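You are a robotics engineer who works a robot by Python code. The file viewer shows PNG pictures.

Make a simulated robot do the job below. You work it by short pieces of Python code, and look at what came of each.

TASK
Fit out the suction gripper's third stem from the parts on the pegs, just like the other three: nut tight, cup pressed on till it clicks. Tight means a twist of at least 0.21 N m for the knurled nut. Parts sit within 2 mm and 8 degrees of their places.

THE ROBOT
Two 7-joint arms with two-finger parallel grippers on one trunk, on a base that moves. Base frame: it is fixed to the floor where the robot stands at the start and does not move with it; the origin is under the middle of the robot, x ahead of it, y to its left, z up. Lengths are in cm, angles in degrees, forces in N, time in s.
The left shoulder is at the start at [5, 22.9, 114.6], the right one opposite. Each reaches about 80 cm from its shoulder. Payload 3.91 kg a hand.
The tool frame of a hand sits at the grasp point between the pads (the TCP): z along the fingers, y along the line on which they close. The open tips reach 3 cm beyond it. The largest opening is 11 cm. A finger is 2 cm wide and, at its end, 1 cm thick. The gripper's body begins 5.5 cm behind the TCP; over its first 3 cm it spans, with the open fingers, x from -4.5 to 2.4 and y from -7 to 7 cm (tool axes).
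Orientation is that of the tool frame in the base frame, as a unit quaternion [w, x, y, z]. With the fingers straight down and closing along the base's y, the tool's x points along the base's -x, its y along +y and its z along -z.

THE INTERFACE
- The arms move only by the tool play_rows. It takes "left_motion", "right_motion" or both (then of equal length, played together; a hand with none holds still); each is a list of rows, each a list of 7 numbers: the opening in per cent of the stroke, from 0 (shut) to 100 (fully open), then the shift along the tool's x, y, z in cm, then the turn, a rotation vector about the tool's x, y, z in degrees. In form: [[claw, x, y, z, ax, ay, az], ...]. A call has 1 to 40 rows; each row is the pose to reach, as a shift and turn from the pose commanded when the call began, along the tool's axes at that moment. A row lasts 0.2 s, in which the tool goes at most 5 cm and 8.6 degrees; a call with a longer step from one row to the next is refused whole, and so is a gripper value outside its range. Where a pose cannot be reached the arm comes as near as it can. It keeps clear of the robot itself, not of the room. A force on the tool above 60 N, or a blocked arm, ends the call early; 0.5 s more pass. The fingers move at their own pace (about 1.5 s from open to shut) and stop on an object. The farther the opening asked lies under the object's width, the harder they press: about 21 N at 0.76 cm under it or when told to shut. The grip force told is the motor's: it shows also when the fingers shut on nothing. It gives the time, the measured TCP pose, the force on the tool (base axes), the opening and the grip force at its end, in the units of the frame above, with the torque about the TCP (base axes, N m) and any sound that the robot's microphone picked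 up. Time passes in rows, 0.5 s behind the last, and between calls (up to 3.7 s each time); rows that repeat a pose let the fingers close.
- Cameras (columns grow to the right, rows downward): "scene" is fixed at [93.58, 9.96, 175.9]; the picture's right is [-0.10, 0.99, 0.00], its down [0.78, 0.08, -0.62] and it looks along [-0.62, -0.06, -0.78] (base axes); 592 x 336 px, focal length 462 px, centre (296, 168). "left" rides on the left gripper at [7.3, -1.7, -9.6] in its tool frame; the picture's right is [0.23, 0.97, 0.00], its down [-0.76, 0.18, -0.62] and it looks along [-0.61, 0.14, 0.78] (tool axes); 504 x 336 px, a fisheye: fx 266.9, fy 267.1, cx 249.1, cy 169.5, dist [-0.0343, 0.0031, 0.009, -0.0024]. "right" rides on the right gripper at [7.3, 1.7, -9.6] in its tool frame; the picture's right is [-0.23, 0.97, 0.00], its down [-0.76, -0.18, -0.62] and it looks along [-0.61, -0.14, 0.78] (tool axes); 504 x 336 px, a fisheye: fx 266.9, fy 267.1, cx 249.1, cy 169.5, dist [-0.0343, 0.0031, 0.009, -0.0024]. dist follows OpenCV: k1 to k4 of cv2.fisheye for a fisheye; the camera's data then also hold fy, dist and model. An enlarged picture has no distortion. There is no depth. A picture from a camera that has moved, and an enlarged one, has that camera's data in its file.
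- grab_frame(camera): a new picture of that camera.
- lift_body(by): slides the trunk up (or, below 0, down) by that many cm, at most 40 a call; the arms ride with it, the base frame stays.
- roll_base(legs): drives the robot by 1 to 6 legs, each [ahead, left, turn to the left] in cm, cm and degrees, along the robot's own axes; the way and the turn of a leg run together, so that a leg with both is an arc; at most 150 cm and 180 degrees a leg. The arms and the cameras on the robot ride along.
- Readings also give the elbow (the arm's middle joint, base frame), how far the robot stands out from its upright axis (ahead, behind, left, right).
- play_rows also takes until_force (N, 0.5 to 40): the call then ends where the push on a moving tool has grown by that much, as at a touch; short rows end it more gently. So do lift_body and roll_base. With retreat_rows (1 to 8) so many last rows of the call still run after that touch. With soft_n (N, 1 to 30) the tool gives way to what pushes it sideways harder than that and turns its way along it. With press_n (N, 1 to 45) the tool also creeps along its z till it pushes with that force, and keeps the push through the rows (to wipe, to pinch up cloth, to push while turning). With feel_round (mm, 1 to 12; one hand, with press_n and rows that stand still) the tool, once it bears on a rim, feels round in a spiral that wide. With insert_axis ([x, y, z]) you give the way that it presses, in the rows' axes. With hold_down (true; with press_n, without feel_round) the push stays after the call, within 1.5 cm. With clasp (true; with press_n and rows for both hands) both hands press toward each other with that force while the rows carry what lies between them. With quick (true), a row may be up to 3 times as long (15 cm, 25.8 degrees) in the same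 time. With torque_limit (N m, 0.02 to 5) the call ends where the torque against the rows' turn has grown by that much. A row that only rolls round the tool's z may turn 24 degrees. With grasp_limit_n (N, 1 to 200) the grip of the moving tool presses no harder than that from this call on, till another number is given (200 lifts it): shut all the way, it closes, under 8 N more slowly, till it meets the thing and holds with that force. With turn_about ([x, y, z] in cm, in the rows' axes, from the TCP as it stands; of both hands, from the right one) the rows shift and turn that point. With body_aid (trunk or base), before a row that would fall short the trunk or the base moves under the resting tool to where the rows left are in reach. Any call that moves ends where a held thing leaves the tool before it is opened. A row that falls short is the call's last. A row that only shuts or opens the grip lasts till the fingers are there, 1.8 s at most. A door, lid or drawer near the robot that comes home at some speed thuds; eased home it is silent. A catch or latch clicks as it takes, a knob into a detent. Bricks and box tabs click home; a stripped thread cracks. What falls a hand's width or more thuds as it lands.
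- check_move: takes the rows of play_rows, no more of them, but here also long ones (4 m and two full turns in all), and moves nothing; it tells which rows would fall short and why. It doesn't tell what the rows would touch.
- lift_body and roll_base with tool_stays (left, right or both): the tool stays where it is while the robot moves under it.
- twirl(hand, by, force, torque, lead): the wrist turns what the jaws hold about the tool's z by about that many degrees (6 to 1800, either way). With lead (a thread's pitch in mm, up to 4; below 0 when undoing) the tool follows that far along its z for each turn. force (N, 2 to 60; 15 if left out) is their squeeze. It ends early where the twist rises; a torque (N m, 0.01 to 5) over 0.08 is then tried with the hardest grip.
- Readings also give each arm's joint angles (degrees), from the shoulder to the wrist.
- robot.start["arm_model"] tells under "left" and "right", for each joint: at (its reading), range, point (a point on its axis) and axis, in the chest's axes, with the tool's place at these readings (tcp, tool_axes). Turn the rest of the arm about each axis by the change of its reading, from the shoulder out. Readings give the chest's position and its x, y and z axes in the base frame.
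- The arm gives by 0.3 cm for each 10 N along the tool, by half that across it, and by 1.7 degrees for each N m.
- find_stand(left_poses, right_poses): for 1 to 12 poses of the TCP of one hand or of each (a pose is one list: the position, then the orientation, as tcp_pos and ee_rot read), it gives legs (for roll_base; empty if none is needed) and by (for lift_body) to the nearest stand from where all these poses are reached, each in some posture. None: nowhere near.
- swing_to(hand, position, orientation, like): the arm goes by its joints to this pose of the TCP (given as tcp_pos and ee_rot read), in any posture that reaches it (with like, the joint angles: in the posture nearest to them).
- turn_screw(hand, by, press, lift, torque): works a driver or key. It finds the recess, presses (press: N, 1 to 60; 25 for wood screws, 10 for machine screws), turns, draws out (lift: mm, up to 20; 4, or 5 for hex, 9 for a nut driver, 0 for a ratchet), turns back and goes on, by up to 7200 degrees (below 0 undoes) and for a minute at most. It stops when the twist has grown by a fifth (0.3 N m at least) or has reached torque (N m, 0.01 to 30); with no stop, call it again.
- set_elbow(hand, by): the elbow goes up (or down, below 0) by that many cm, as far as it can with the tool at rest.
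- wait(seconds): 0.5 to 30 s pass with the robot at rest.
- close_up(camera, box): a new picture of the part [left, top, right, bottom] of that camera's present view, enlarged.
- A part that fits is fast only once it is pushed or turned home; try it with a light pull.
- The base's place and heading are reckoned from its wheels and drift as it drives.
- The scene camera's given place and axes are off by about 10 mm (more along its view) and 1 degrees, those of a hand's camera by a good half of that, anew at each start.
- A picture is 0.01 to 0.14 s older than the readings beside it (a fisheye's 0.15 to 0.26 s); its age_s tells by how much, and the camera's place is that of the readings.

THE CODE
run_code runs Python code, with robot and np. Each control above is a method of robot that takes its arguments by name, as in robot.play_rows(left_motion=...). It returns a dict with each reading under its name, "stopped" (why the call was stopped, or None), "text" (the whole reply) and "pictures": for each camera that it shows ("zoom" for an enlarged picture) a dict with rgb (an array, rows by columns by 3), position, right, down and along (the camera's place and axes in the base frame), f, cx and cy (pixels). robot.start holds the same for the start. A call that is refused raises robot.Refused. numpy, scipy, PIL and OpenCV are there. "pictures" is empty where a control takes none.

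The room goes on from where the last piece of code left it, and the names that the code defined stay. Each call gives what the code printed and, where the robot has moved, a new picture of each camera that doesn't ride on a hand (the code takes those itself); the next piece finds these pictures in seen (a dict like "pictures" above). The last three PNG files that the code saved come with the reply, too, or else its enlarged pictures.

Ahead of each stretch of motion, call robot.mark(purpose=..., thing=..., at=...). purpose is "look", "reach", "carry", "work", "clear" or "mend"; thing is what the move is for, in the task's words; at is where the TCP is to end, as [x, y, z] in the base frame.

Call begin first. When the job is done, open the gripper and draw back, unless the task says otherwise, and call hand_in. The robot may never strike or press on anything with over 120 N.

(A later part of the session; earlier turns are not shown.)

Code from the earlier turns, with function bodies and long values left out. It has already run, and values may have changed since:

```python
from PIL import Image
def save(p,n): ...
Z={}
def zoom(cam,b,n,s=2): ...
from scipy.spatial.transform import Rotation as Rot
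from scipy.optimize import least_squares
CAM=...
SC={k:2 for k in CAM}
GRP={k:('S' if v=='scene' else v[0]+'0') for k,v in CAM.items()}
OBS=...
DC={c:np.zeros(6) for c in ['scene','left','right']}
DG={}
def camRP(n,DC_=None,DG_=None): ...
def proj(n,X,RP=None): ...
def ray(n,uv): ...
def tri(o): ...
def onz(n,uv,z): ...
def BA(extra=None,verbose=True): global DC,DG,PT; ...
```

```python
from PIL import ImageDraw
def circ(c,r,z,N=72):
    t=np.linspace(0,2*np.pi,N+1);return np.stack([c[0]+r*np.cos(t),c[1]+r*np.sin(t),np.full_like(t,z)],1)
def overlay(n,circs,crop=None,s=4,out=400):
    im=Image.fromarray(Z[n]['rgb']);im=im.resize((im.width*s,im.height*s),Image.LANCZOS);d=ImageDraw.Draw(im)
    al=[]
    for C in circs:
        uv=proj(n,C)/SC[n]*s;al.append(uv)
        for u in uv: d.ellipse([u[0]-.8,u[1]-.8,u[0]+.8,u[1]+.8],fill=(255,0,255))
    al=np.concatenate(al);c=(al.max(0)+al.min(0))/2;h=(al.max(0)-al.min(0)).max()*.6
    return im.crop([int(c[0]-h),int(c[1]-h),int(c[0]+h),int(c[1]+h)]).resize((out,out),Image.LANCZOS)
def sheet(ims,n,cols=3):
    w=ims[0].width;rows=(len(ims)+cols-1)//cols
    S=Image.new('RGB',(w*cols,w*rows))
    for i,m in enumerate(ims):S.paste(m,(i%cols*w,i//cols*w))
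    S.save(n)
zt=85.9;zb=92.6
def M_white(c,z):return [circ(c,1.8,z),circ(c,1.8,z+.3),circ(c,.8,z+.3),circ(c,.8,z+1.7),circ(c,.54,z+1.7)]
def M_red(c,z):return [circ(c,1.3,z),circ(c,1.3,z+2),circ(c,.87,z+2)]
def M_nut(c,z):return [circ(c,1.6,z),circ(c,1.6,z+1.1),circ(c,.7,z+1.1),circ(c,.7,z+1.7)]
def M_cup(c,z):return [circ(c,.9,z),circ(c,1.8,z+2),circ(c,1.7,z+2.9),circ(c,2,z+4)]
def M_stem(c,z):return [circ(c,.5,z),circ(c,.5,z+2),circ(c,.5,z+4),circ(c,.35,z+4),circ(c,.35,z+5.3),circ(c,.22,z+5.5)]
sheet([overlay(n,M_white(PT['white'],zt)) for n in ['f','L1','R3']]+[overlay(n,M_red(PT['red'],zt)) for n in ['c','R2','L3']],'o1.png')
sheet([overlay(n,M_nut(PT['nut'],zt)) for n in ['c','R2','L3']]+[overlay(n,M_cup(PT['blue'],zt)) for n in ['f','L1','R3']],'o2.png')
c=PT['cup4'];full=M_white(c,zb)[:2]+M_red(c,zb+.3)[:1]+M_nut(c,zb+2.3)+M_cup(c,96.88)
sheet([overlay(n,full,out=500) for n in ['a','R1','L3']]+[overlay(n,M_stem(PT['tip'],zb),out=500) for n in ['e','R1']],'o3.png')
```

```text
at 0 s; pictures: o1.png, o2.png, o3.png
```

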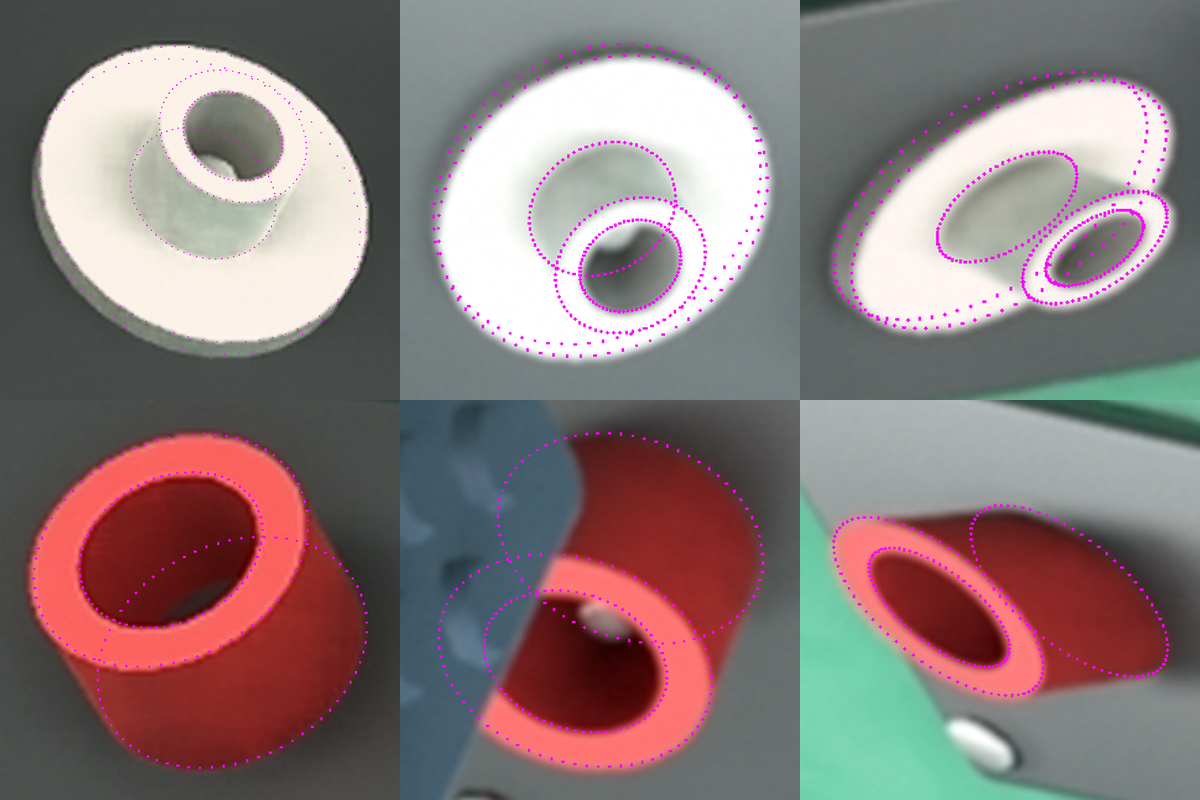

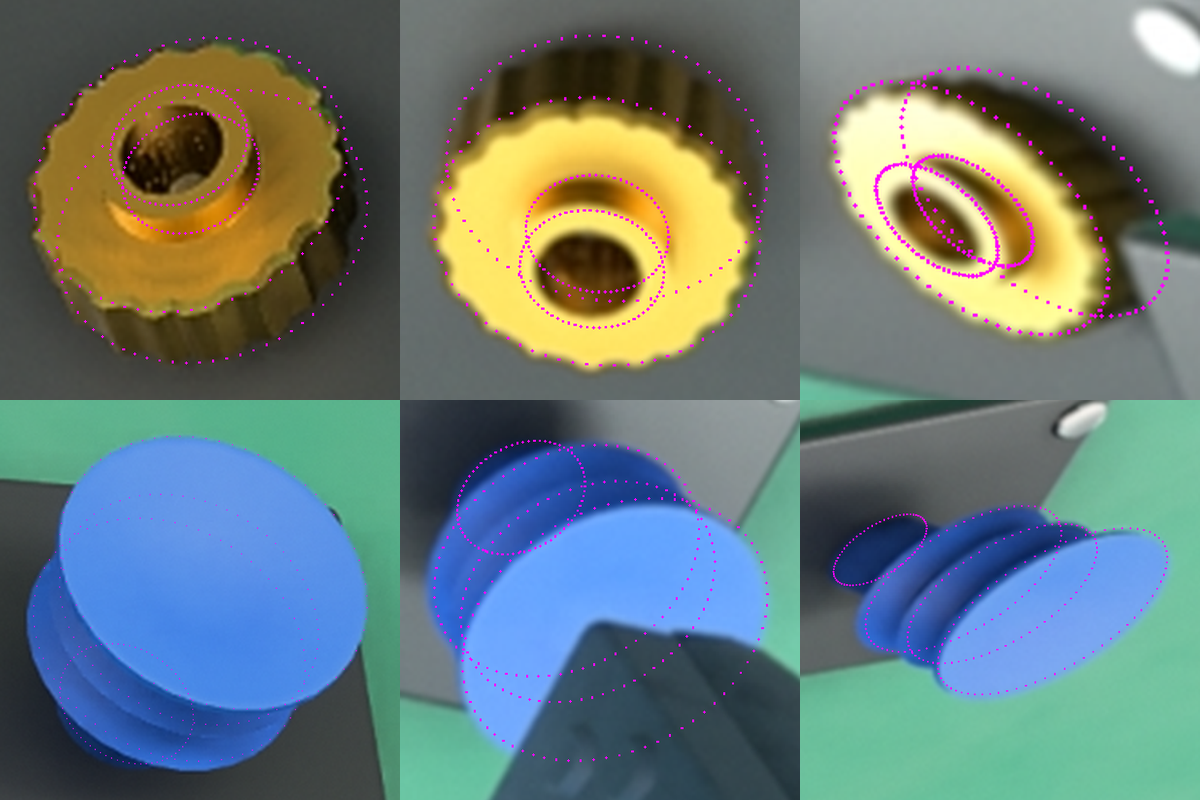

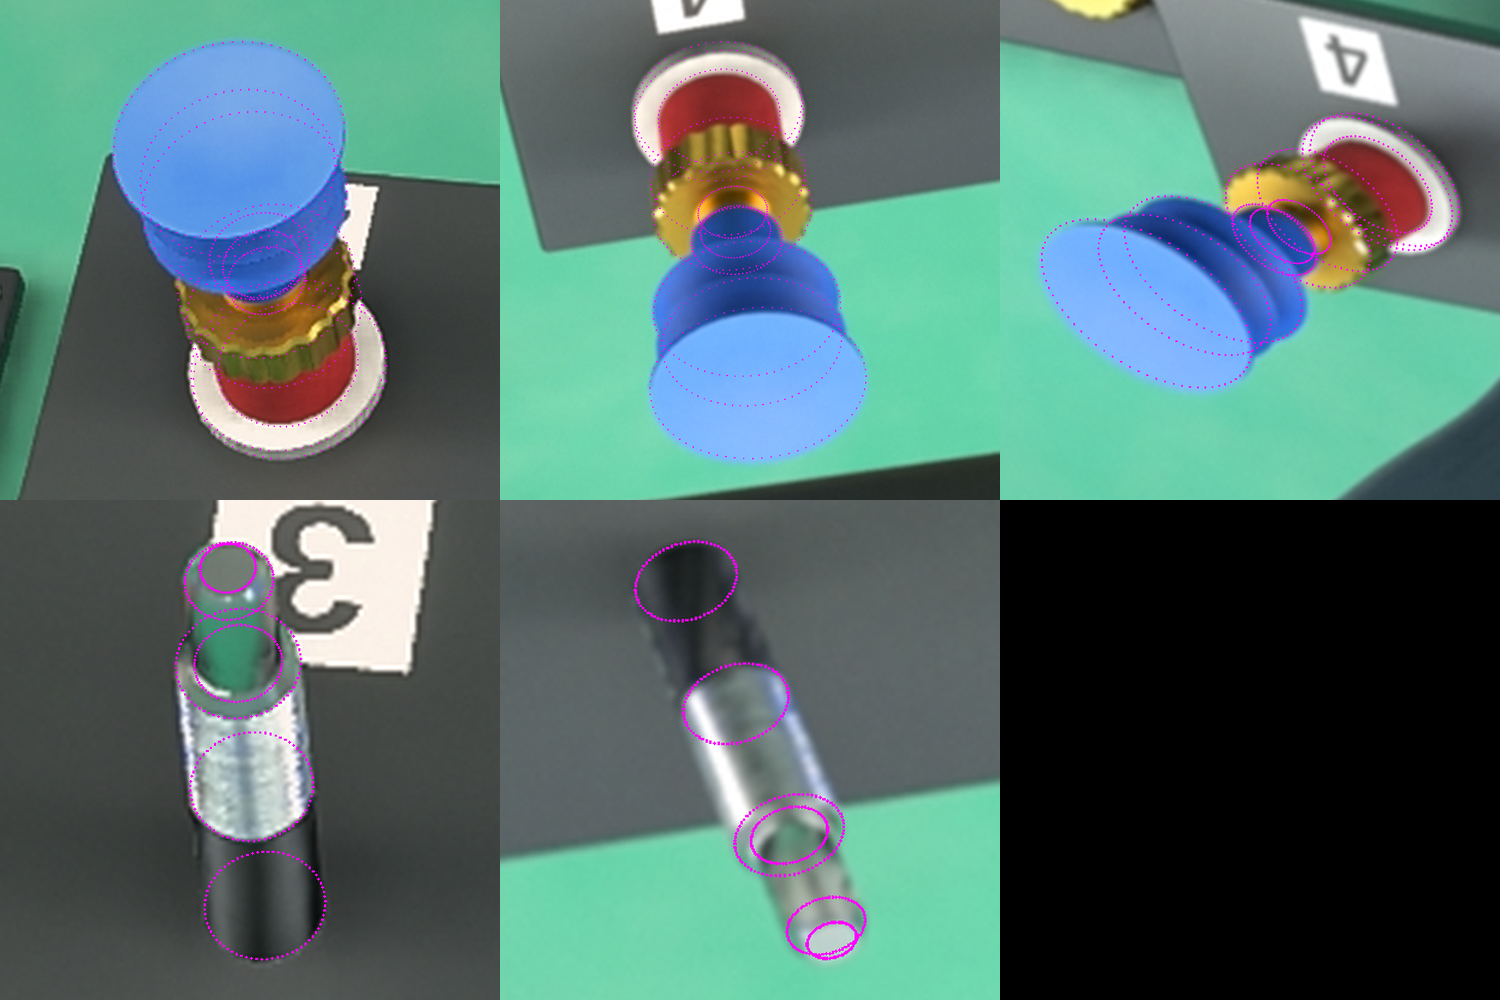

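```python
def zoom(cam,b,n,grp=None,s=2,pr=False,sv=True):
    r=robot.close_up(camera=cam,box=[int(round(x)) for x in b]);p=r['pictures']['zoom'];Z[n]=p;CAM[n]=cam;SC[n]=s;GRP[n]='S' if cam=='scene' else grp
    h,w=p['rgb'].shape[:2]
    im=Image.fromarray(p['rgb']).resize((w*s,h*s),Image.LANCZOS)
    if sv: im.save(n+'.png')
    if pr: print(r['text'],r.keys())
    return im
def pair(a,b,n):
    S=Image.new('RGB',(a.width+b.width,max(a.height,b.height)));S.paste(a,(0,0));S.paste(b,(a.width,0));S.save(n)
pair(zoom('left',[95,70,175,150],'LF1','l0',pr=True,sv=False),zoom('left',[320,110,400,190],'LF2','l0',sv=False),'LF.png')
pair(zoom('right',[105,115,185,195],'RF1','r0',sv=False),zoom('right',[325,75,405,155],'RF2','r0',sv=False),'RF.png')
zoom('scene',[160,0,450,164],'SF',s=3);
```

```text
4.52 times; it has an f, cx and cy of its own dict_keys(['stopped', 'text', '4.52 times; it has an f, cx and cy of its own', 'pictures'])
at 0 s; pictures: SF.png
```

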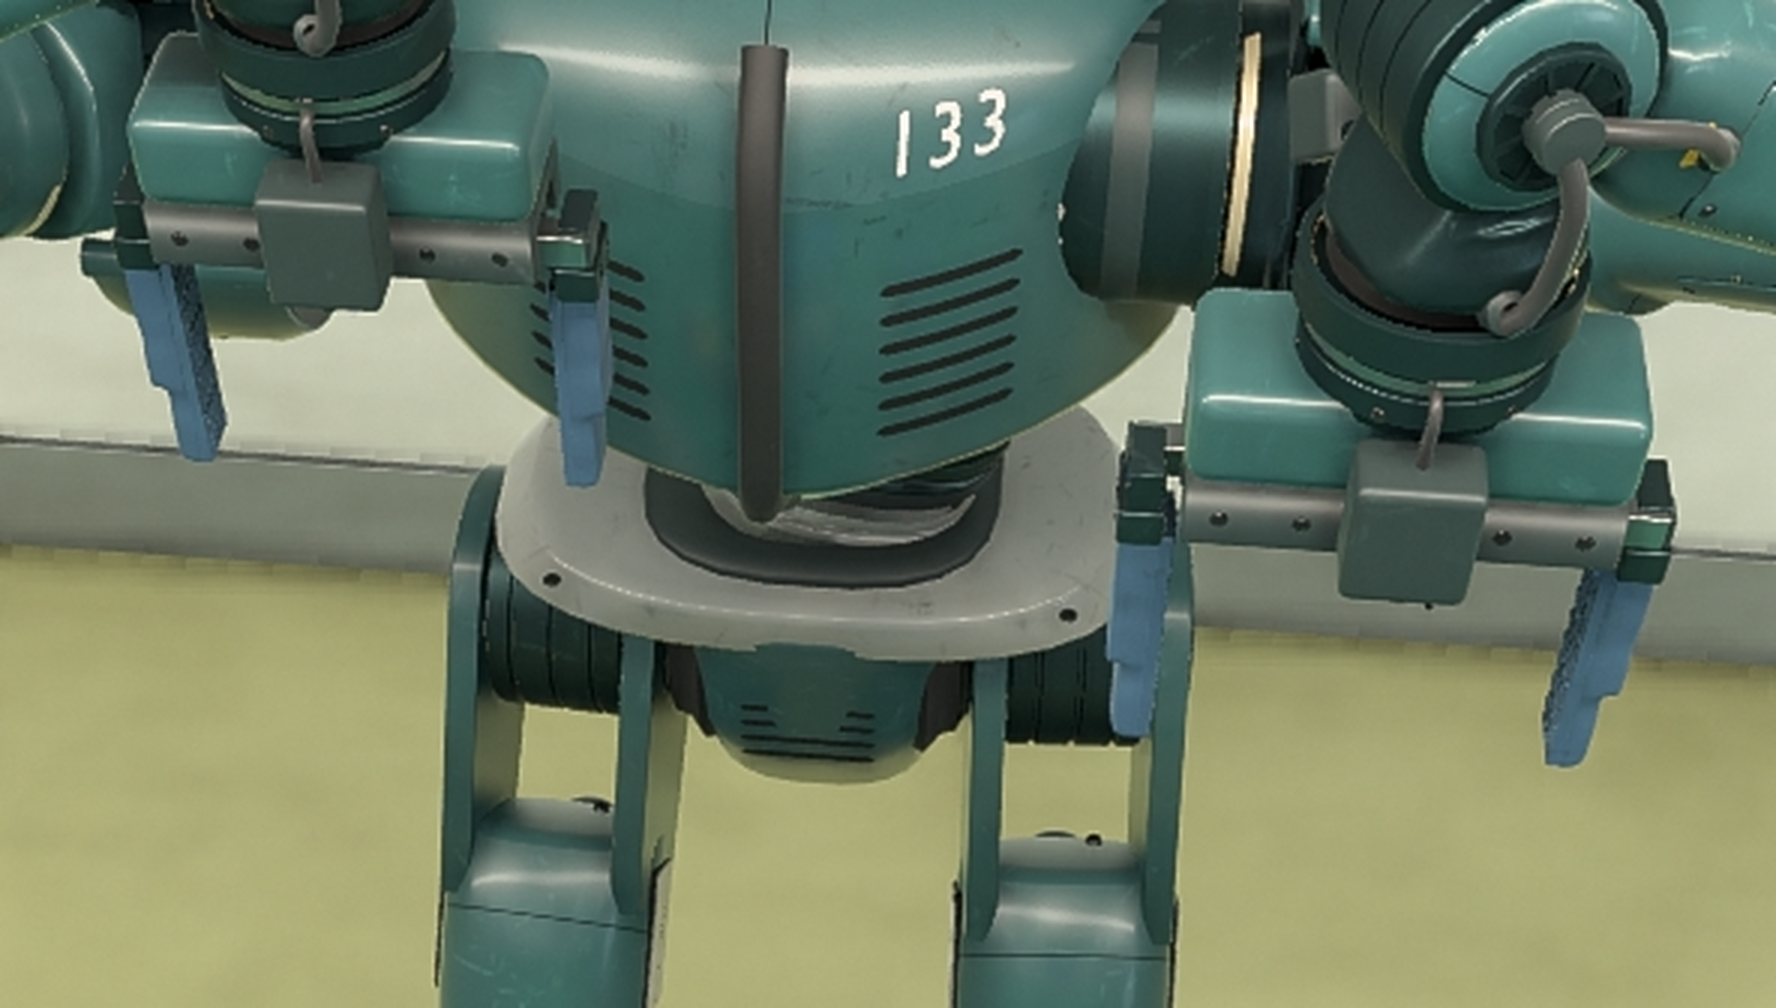

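```python
def orth(M):
    u,s,v=np.linalg.svd(M);return u@v
def q2R(q): return Rot.from_quat([q[1],q[2],q[3],q[0]]).as_matrix()
RD=np.diag([-1.,1,-1])
MOUNT={}
for c,n,t in [('left','L1',[7.3,-1.7,-9.6]),('right','R1',[7.3,1.7,-9.6])]:
    p=Z[n];Rc=np.array([p['right'],p['down'],p['along']]).T
    Rt=np.array(robot.start['arm_model'][c]['tool_axes']).T
    print((Rt.T@Rc).T.round(4))
Rl=orth(np.array([[.2285,.9735,0],[-.7616,.1785,-.623],[-.6066,.142,.7822]]).T)
Rr=orth(np.array([[-.2285,.9735,0],[-.7616,-.1785,-.623],[-.6066,-.142,.7822]]).T)
MOUNT={'left':(Rl,np.array([7.3,-1.7,-9.6])),'right':(Rr,np.array([7.3,1.7,-9.6]))}
def toolRP(cam,dc=None):
    dc=DC if dc is None else dc
    R,t=MOUNT[cam];d=dc[cam]
    return R@Rot.from_rotvec(np.radians(d[3:])).as_matrix(), t+R@d[:3]
def fing(y):
    zs=np.linspace(-3,3,31);xs=np.linspace(-1,1,11)
    return np.array([[1,y,z] for z in zs]+[[-1,y,z] for z in zs]+[[x,y,3] for x in xs])
def drawpts(n,P,RP=None,col=(255,0,255),im=None):
    if im is None:
        im=Image.fromarray(Z[n]['rgb']);im=im.resize((im.width*SC[n],im.height*SC[n]),Image.LANCZOS)
    d=ImageDraw.Draw(im)
    for u in proj(n,P,RP): d.ellipse([u[0]-1.2,u[1]-1.2,u[0]+1.2,u[1]+1.2],fill=col)
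    return im
pair(drawpts('LF1',fing(-5.5),toolRP('left')),drawpts('LF2',fing(5.5),toolRP('left')),'LF.png')
pair(drawpts('RF1',fing(-5.5),toolRP('right')),drawpts('RF2',fing(5.5),toolRP('right')),'RF.png')
import os;print(os.listdir('.'))
```

```text
[[ 0.2258  0.9742 -0.0007]
 [-0.7615  0.1761 -0.6237]
 [-0.6074  0.1414  0.7817]]
[[-0.2275  0.9737 -0.0008]
 [-0.762  -0.1785 -0.6225]
 [-0.6063 -0.1411  0.7825]]
['o3.png', 'now.json', '.link', 'R2.png', 'L3.png', '.new', 'a.png', '.mark', 'c.png', 'L1.png', 'R3.png', '.shown', 'o1.png', 'd.png', 'e.png', 'printed.txt', 'RF.png', 'left.png', 'LF.png', 'o2.png', 'pics', 'SF.png', 'R1.png', 'f.png', 'L2.png', 'b.png', 'right.png']
at 0 s; pictures: none, as the robot has not moved
```

View /workdir/runs/start0/LF.png

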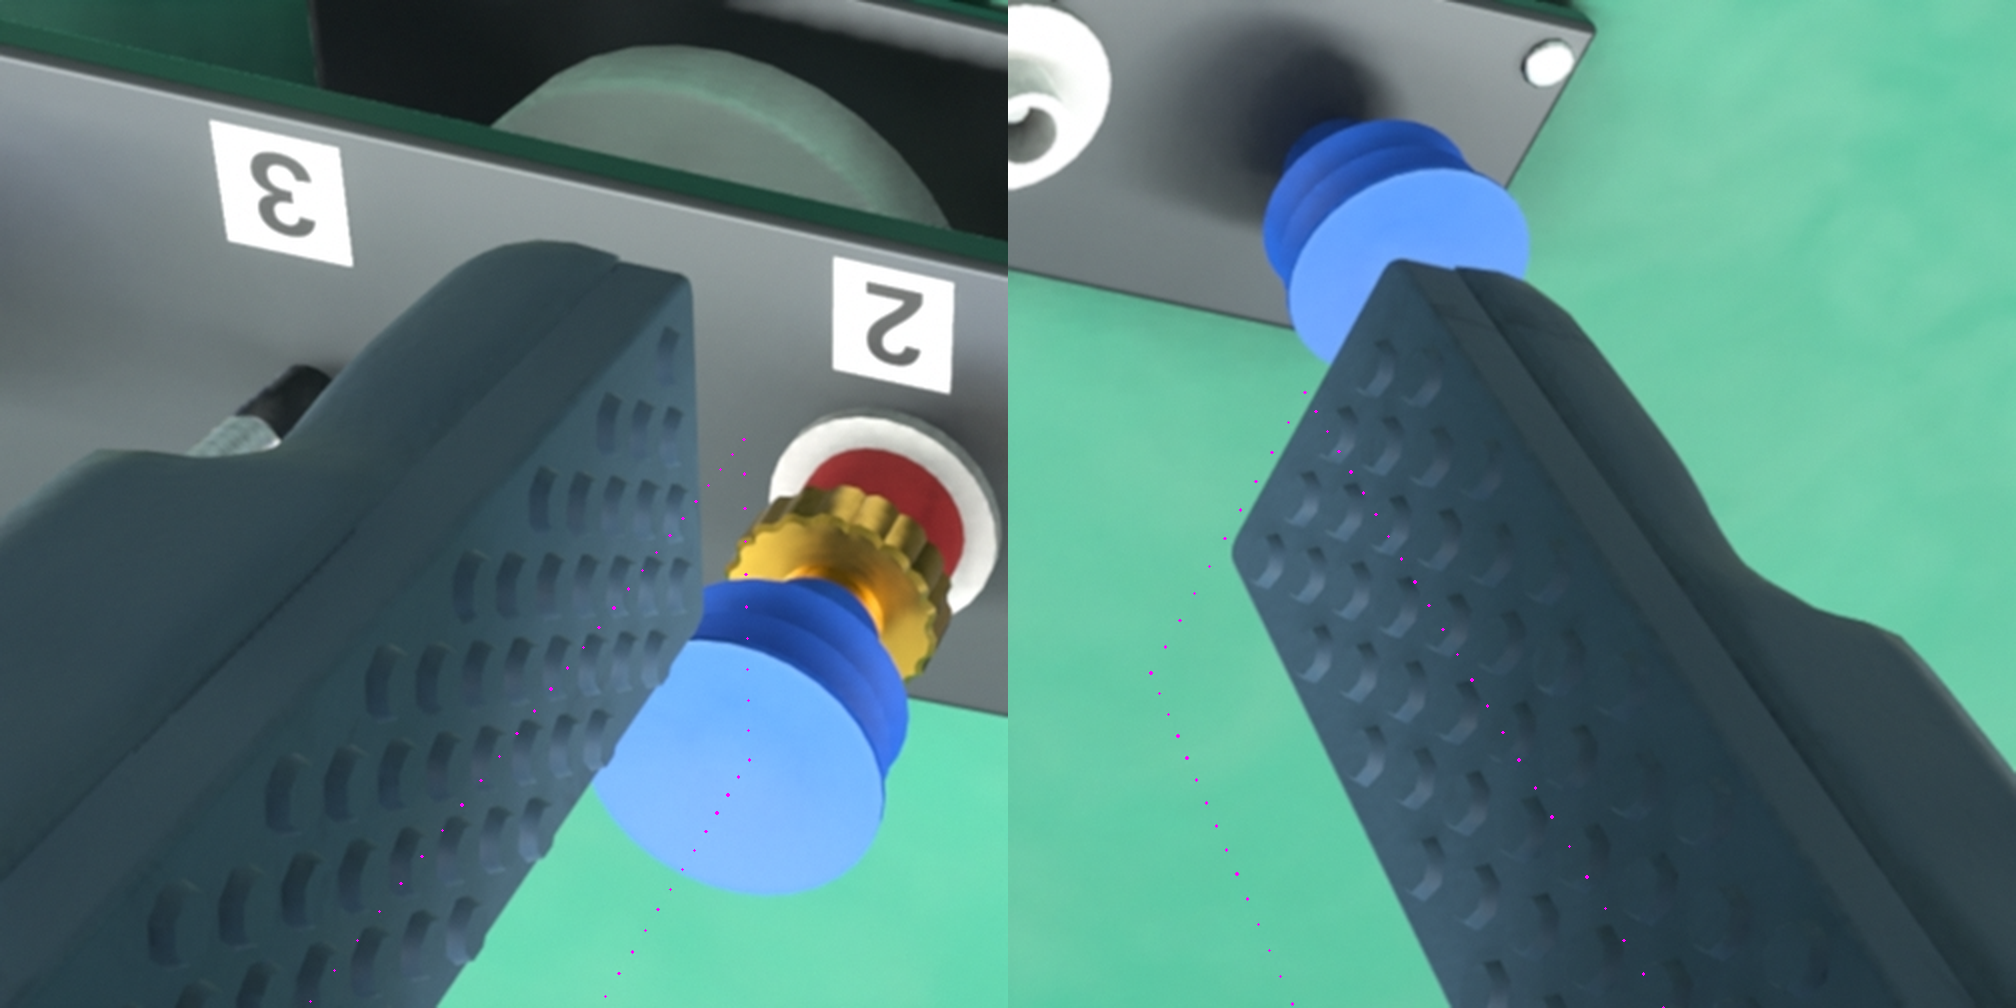

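View /workdir/runs/start0/RF.png

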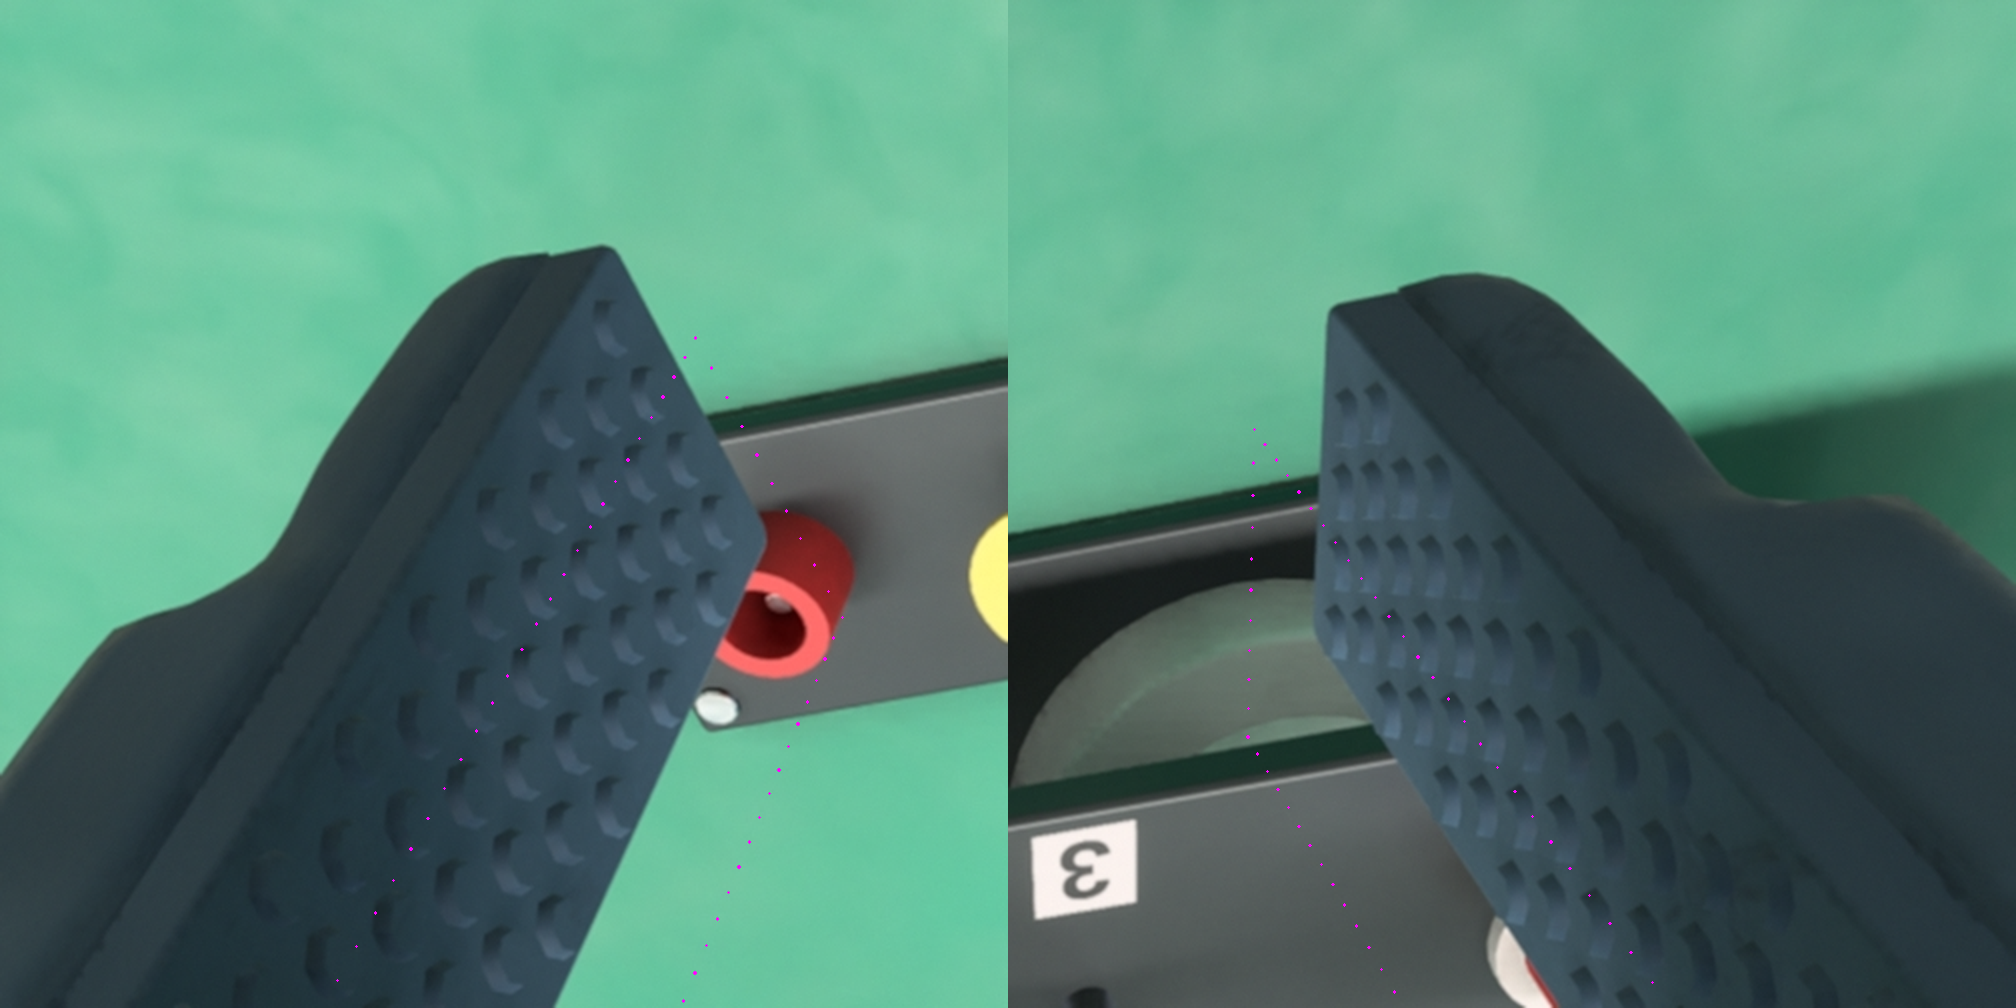

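```python
def rayT(n,uv):
    R,P=toolRP(CAM[n]);p=Z[n]
    d=R@np.array([(uv[0]/SC[n]-p['cx'])/p['f'],(uv[1]/SC[n]-p['cy'])/p['f'],1]);return P,d/np.linalg.norm(d)
def onT(n,uv,ax,val):
    P,d=rayT(n,uv);return P+d*(val-P[ax])/d[ax]
FO={'LF1':(-5.5,[(690,275),(703,620),(437,1005),(75,960)]),'LF2':(5.5,[(390,257),(222,552),(442,1005),(950,1000)]),'RF1':(-5.5,[(612,243),(768,542),(555,1005),(130,1000)]),'RF2':(5.5,[(321,305),(305,635),(552,1005),(940,990)])}
for n,(y,L) in FO.items():
    print(n,[onT(n,uv,1,y).round(2) for uv in L])
im=None
for c in ['left','right']:
    T=np.array(robot.start[c+'_tcp_pos'])
    for y in [-5.5,5.5]:
        im=drawpts('SF',fing(y)@RD.T+T,im=im)
im.save('SF2.png')
```

```text
LF1 [array([ 2.17, -5.5 ,  2.22]), array([ 0.3 , -5.5 ,  2.26]), array([ 0.27, -5.5 , -1.22]), array([ 2.08, -5.5 , -3.47])]
LF2 [array([1.95, 5.5 , 2.83]), array([-0.01,  5.5 ,  2.88]), array([-0.03,  5.5 , -0.76]), array([ 2.11,  5.5 , -2.85])]
RF1 [array([ 1.8 , -5.5 ,  2.69]), array([-0.17, -5.5 ,  2.65]), array([-0.19, -5.5 , -1.  ]), array([ 1.8 , -5.5 , -2.88])]
RF2 [array([2.16, 5.5 , 1.85]), array([0.31, 5.5 , 1.89]), array([ 0.33,  5.5 , -1.46]), array([ 2.26,  5.5 , -3.93])]
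at 0 s; pictures: SF2.png
```

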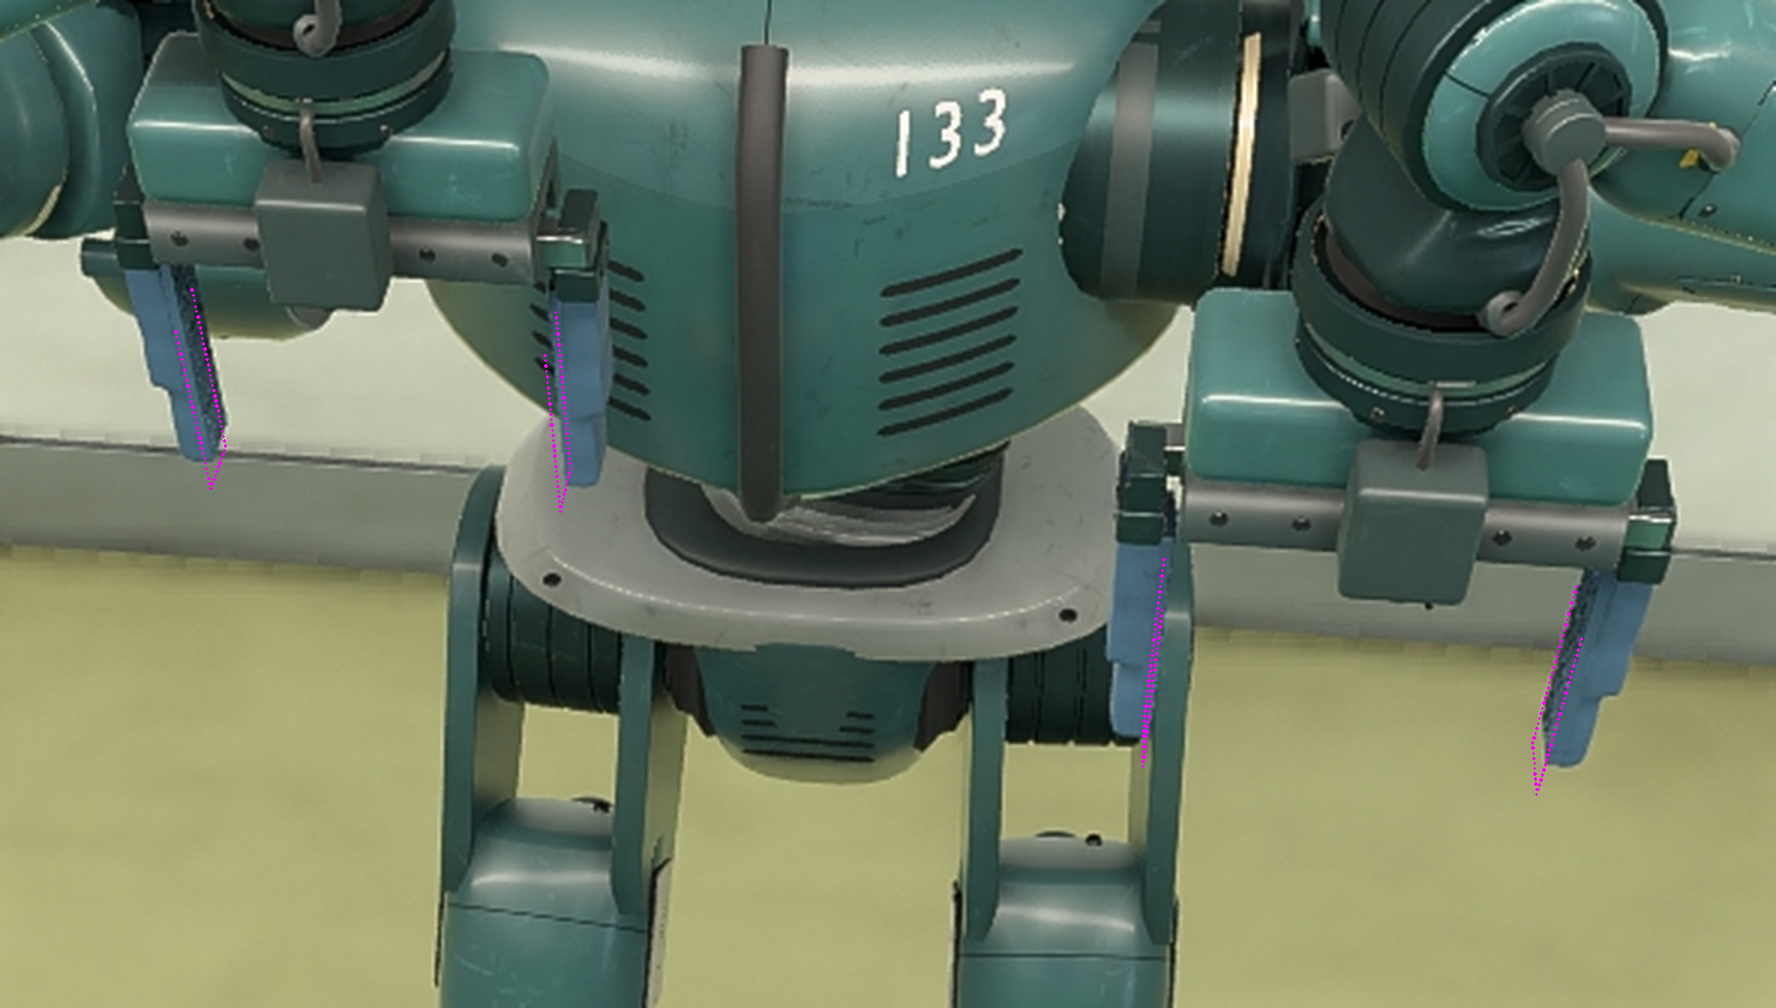

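```python
CMD={'left':[np.array([36.97,19.24,120.65]),0.0,100.],'right':[np.array([26.99,-10.15,119.67]),0.0,100.]}
LOG=[]
def Ryaw(a): return Rot.from_euler('z',a,degrees=True).as_matrix()@RD
def rounded(W,rad):
    W=[np.array(w,float) for w in W];P=[W[0]]
    for i in range(1,len(W)-1):
        a,b,c=W[i-1],W[i],W[i+1];la=np.linalg.norm(b-a);lc=np.linalg.norm(c-b)
        r=rad[i-1] if hasattr(rad,'__len__') else rad
        ra=min(r,la*(1 if i==1 else .5));rc=min(r,lc*(1 if i==len(W)-2 else .5))
        p0=b+(a-b)*ra/la;p2=b+(c-b)*rc/lc
        for t in np.linspace(0,1,20):P.append((1-t)**2*p0+2*t*(1-t)*b+t*t*p2)
    P.append(W[-1]);return np.array(P)
def mkrows(h,W,yaw=None,op=None,v=18,rad=4,n=None,opwin=(0,.6),yawwin=(0,1),nmin=3):
    p0,a0,o0=CMD[h];yaw=a0 if yaw is None else yaw;op=o0 if op is None else op
    P=rounded([p0]+list(W),rad);s=np.r_[0,np.cumsum(np.linalg.norm(np.diff(P,axis=0),axis=1)+1e-9)];L=s[-1]
    if n is None:n=int(max(nmin,np.ceil((L/v+min(.6,np.sqrt(L)/3))/.2),np.ceil(abs(yaw-a0)/(yawwin[1]-yawwin[0])/6)))
    k=np.arange(n)+.5;ramp=min(3.,n/2);w=np.minimum(1,np.minimum(k,n-k)/ramp);u=np.cumsum(w)/w.sum()
    R=Ryaw(a0);rows=[]
    for x in u:
        p=np.array([np.interp(x*L,s,P[:,i]) for i in range(3)])
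        fo=np.clip((x-opwin[0])/(opwin[1]-opwin[0]),0,1);fy=np.clip((x-yawwin[0])/(yawwin[1]-yawwin[0]),0,1)
        rows.append([float(o0+(op-o0)*fo),*map(float,R.T@(p-p0)),0.,0.,float(-(yaw-a0)*fy)])
    return rows,[P[-1].copy(),yaw,op]
def rep(r,h):
    print('stopped:',r['stopped'],'| t',r.get('clock'),'| tcp',r[h+'_tcp_pos'],'cmd',CMD[h][0].round(2),'| q',r[h+'_ee_rot'],'| F',r[h+'_ft_force'],'M',r[h+'_moment'],'| w',r[h+'_gripper_width'],'g',r[h+'_grip_force'],'| j',r.get(h+'_joint angles'))
    ex=[k for k in r if k not in robot.start]
    for k in ex: print('  ',k,':',r[k])
def go(h,W,kw={},**k):
    rows,end=mkrows(h,W,**k)
    r=robot.play_rows(**{h+'_motion':rows},**kw);CMD[h]=end;LOG.append((h,end,r));rep(r,h);return r
def chk(h,W,**k):
    rows,end=mkrows(h,W,**k);print(len(rows),robot.check_move(**{h+'_motion':rows})['text'])
import cv2
def fish(cam,X):
    R,t=toolRP(cam);Rt=Ryaw(CMD[cam][1]);v=((np.array(X)-CMD[cam][0])@Rt-t)@R
    K=np.array([[266.9,0,249.1],[0,267.1,169.5],[0,0,1]])
    return cv2.fisheye.distortPoints((v[:2]/v[2]).reshape(1,1,2),K,np.array([-0.0343,0.0031,0.009,-0.0024])).ravel()
def box(u,h,W=504,Hh=336):
    x=np.clip(u[0],h,W-h);y=np.clip(u[1],h,Hh-h);return [x-h,y-h,x+h,y+h]
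T=[47.7,35.0,94.6]
chk('left',[[47.7,35,100],T],op=31)
robot.mark(purpose='reach',thing='white flanged bush',at=T)
r=go('left',[[47.7,35,100],T],op=31)
print(r['text']);print(r['pictures'].keys())
p=robot.grab_frame(camera='left')['pictures']['left'];Image.fromarray(p['rgb']).resize((1008,672),Image.LANCZOS).save('left.png')
zoom('left',[170,40,320,190],'L4','l1');zoom('left',[90,0,400,200],'L5','l1');print(Z['L4']['position'])
```

```text
13 every row is in reach
stopped: None | t 3.0 | tcp [47.63, 35.08, 94.49] cmd [47.7 35.  94.6] | q [-0.001, 0.001, 1.0, -0.002] | F [0.3, 0.7, 0.6] M [0.02, -0.02, 0.0] | w 3.41 g 0.0 | j [98.5, 61.6, -103.2, 94.4, 93.8, -84.1, 32.1]
   left joints allow a turn about the tool's z of : [200.0, -140.0]
clock: 3.0
left_tcp_pos: [47.63, 35.08, 94.49]
left_ee_rot: [-0.001, 0.001, 1.0, -0.002]
left_ft_force: [0.3, 0.7, 0.6]
left_moment: [0.02, -0.02, 0.0]
left_gripper_width: 3.41
left_grip_force: 0.0
left_joint angles: [98.5, 61.6, -103.2, 94.4, 93.8, -84.1, 32.1]
left_elbow: [21.58, 49.43, 116.82]
right_tcp_pos: [27.05, -10.1, 119.73]
right_ee_rot: [-0.001, 0.0, 1.0, 0.0]
right_ft_force: [-0.1, -0.9, 0.1]
right_moment: [-0.03, -0.01, 0.0]
right_gripper_width: 10.98
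right_grip_force: 0.0
right_joint angles: [112.7, 30.8, -62.3, 117.6, 128.4, -112.4, 99.7]
right_elbow: [30.01, -37.1, 126.22]
left joints allow a turn about the tool's z of: [200.0, -140.0]
trunk travel left (down, up): [-36.6, 13.7]
robot x, y, heading: [-0.22, 0.35, 0.2]
stands out: [52.4, 29.5, 55.8, 44.1]
chest position: [-0.01, 0.05, 114.7]
chest axes: [[1.0, 0.0, 0.0], [0.0, 1.0, 0.0], [0.0, 0.0, 1.0]]
dict_keys([])
[ 40.42  33.35 104.22]
at 3 s; pictures: scene, left.png, L4.png, L5.png
```

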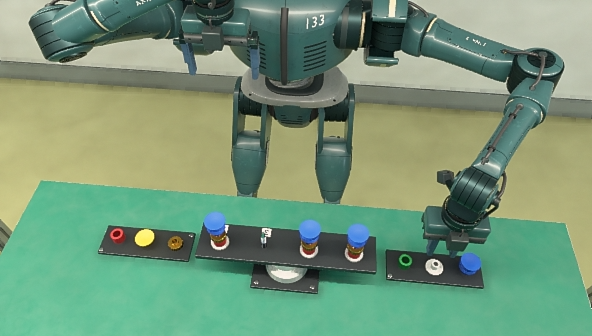

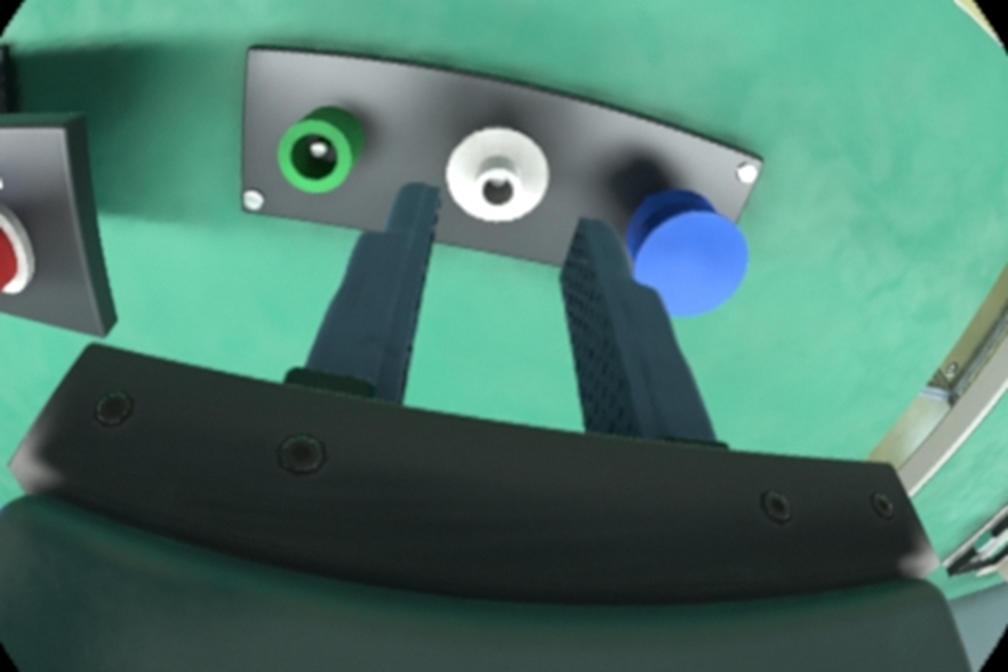

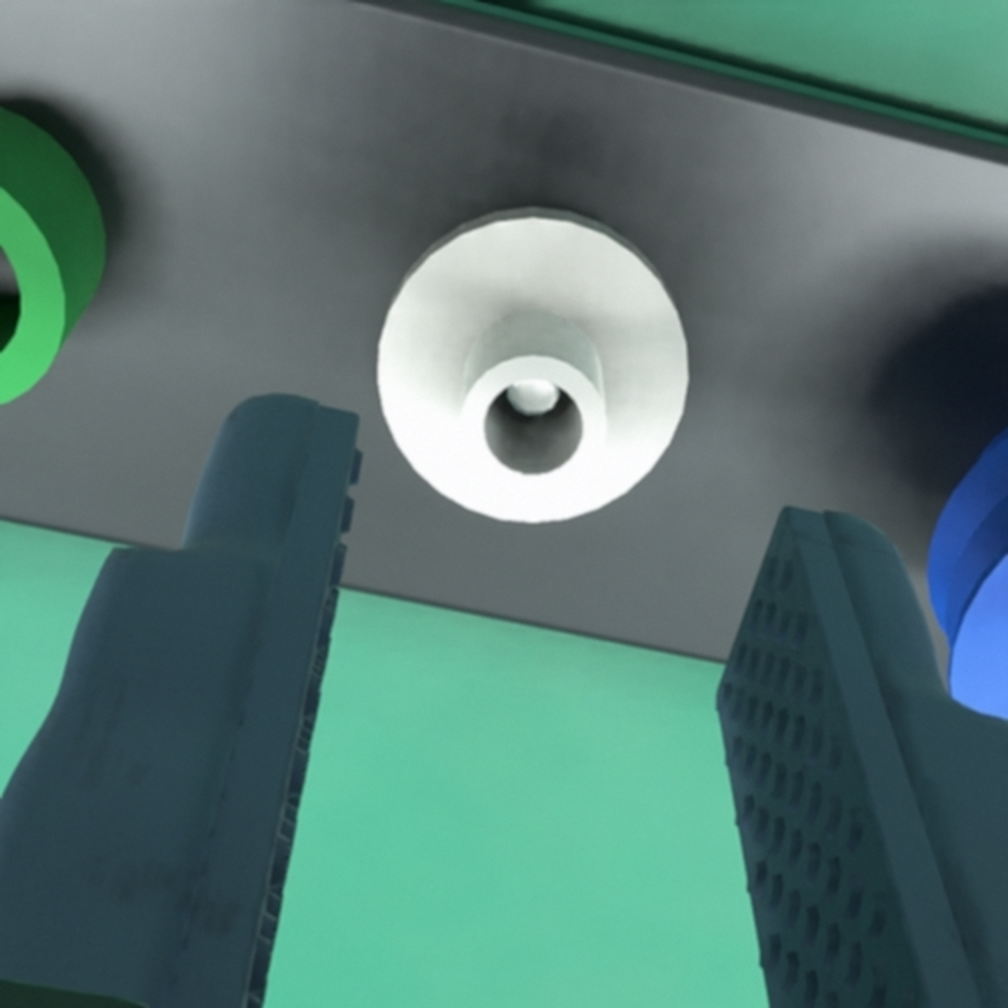

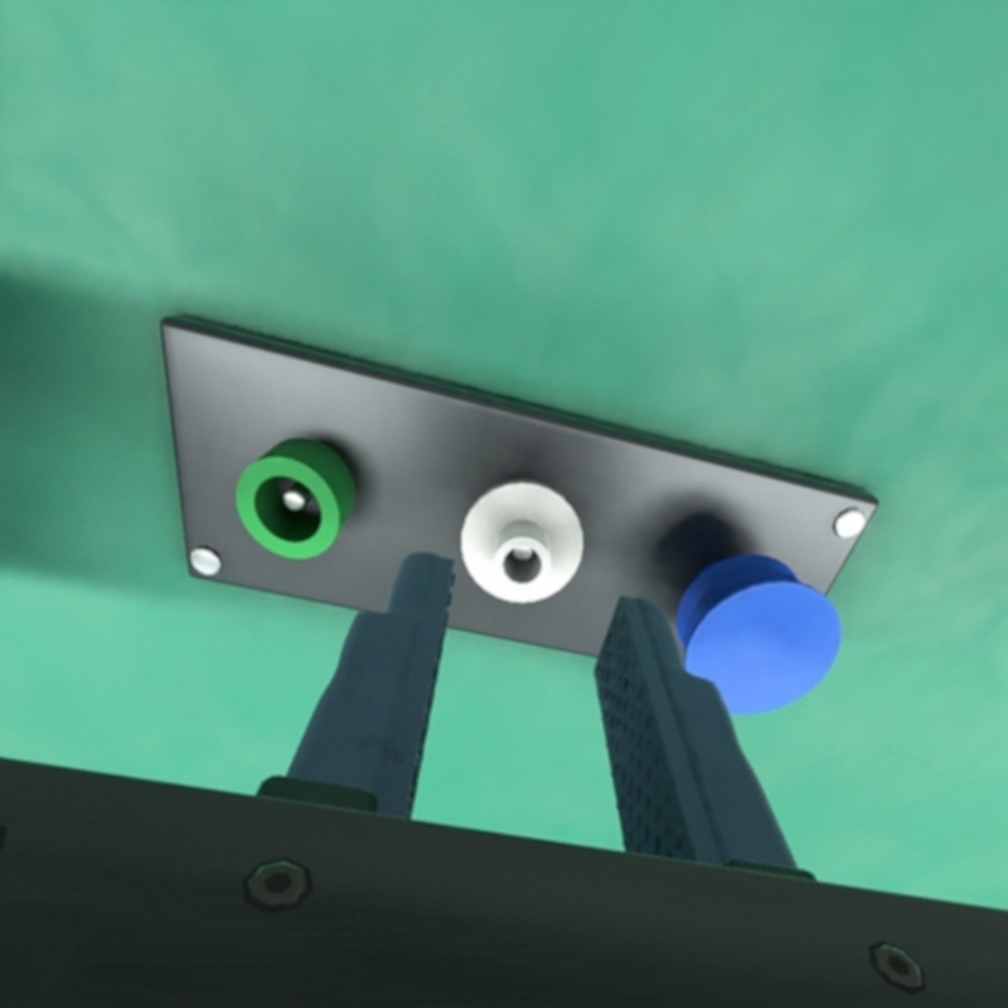

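```python
zoom('scene',[390,222,500,284],'S2');
zoom('right',[404,80,504,200],'R4','r0');
```

```text
at 3 s; pictures: S2.png, R4.png
```

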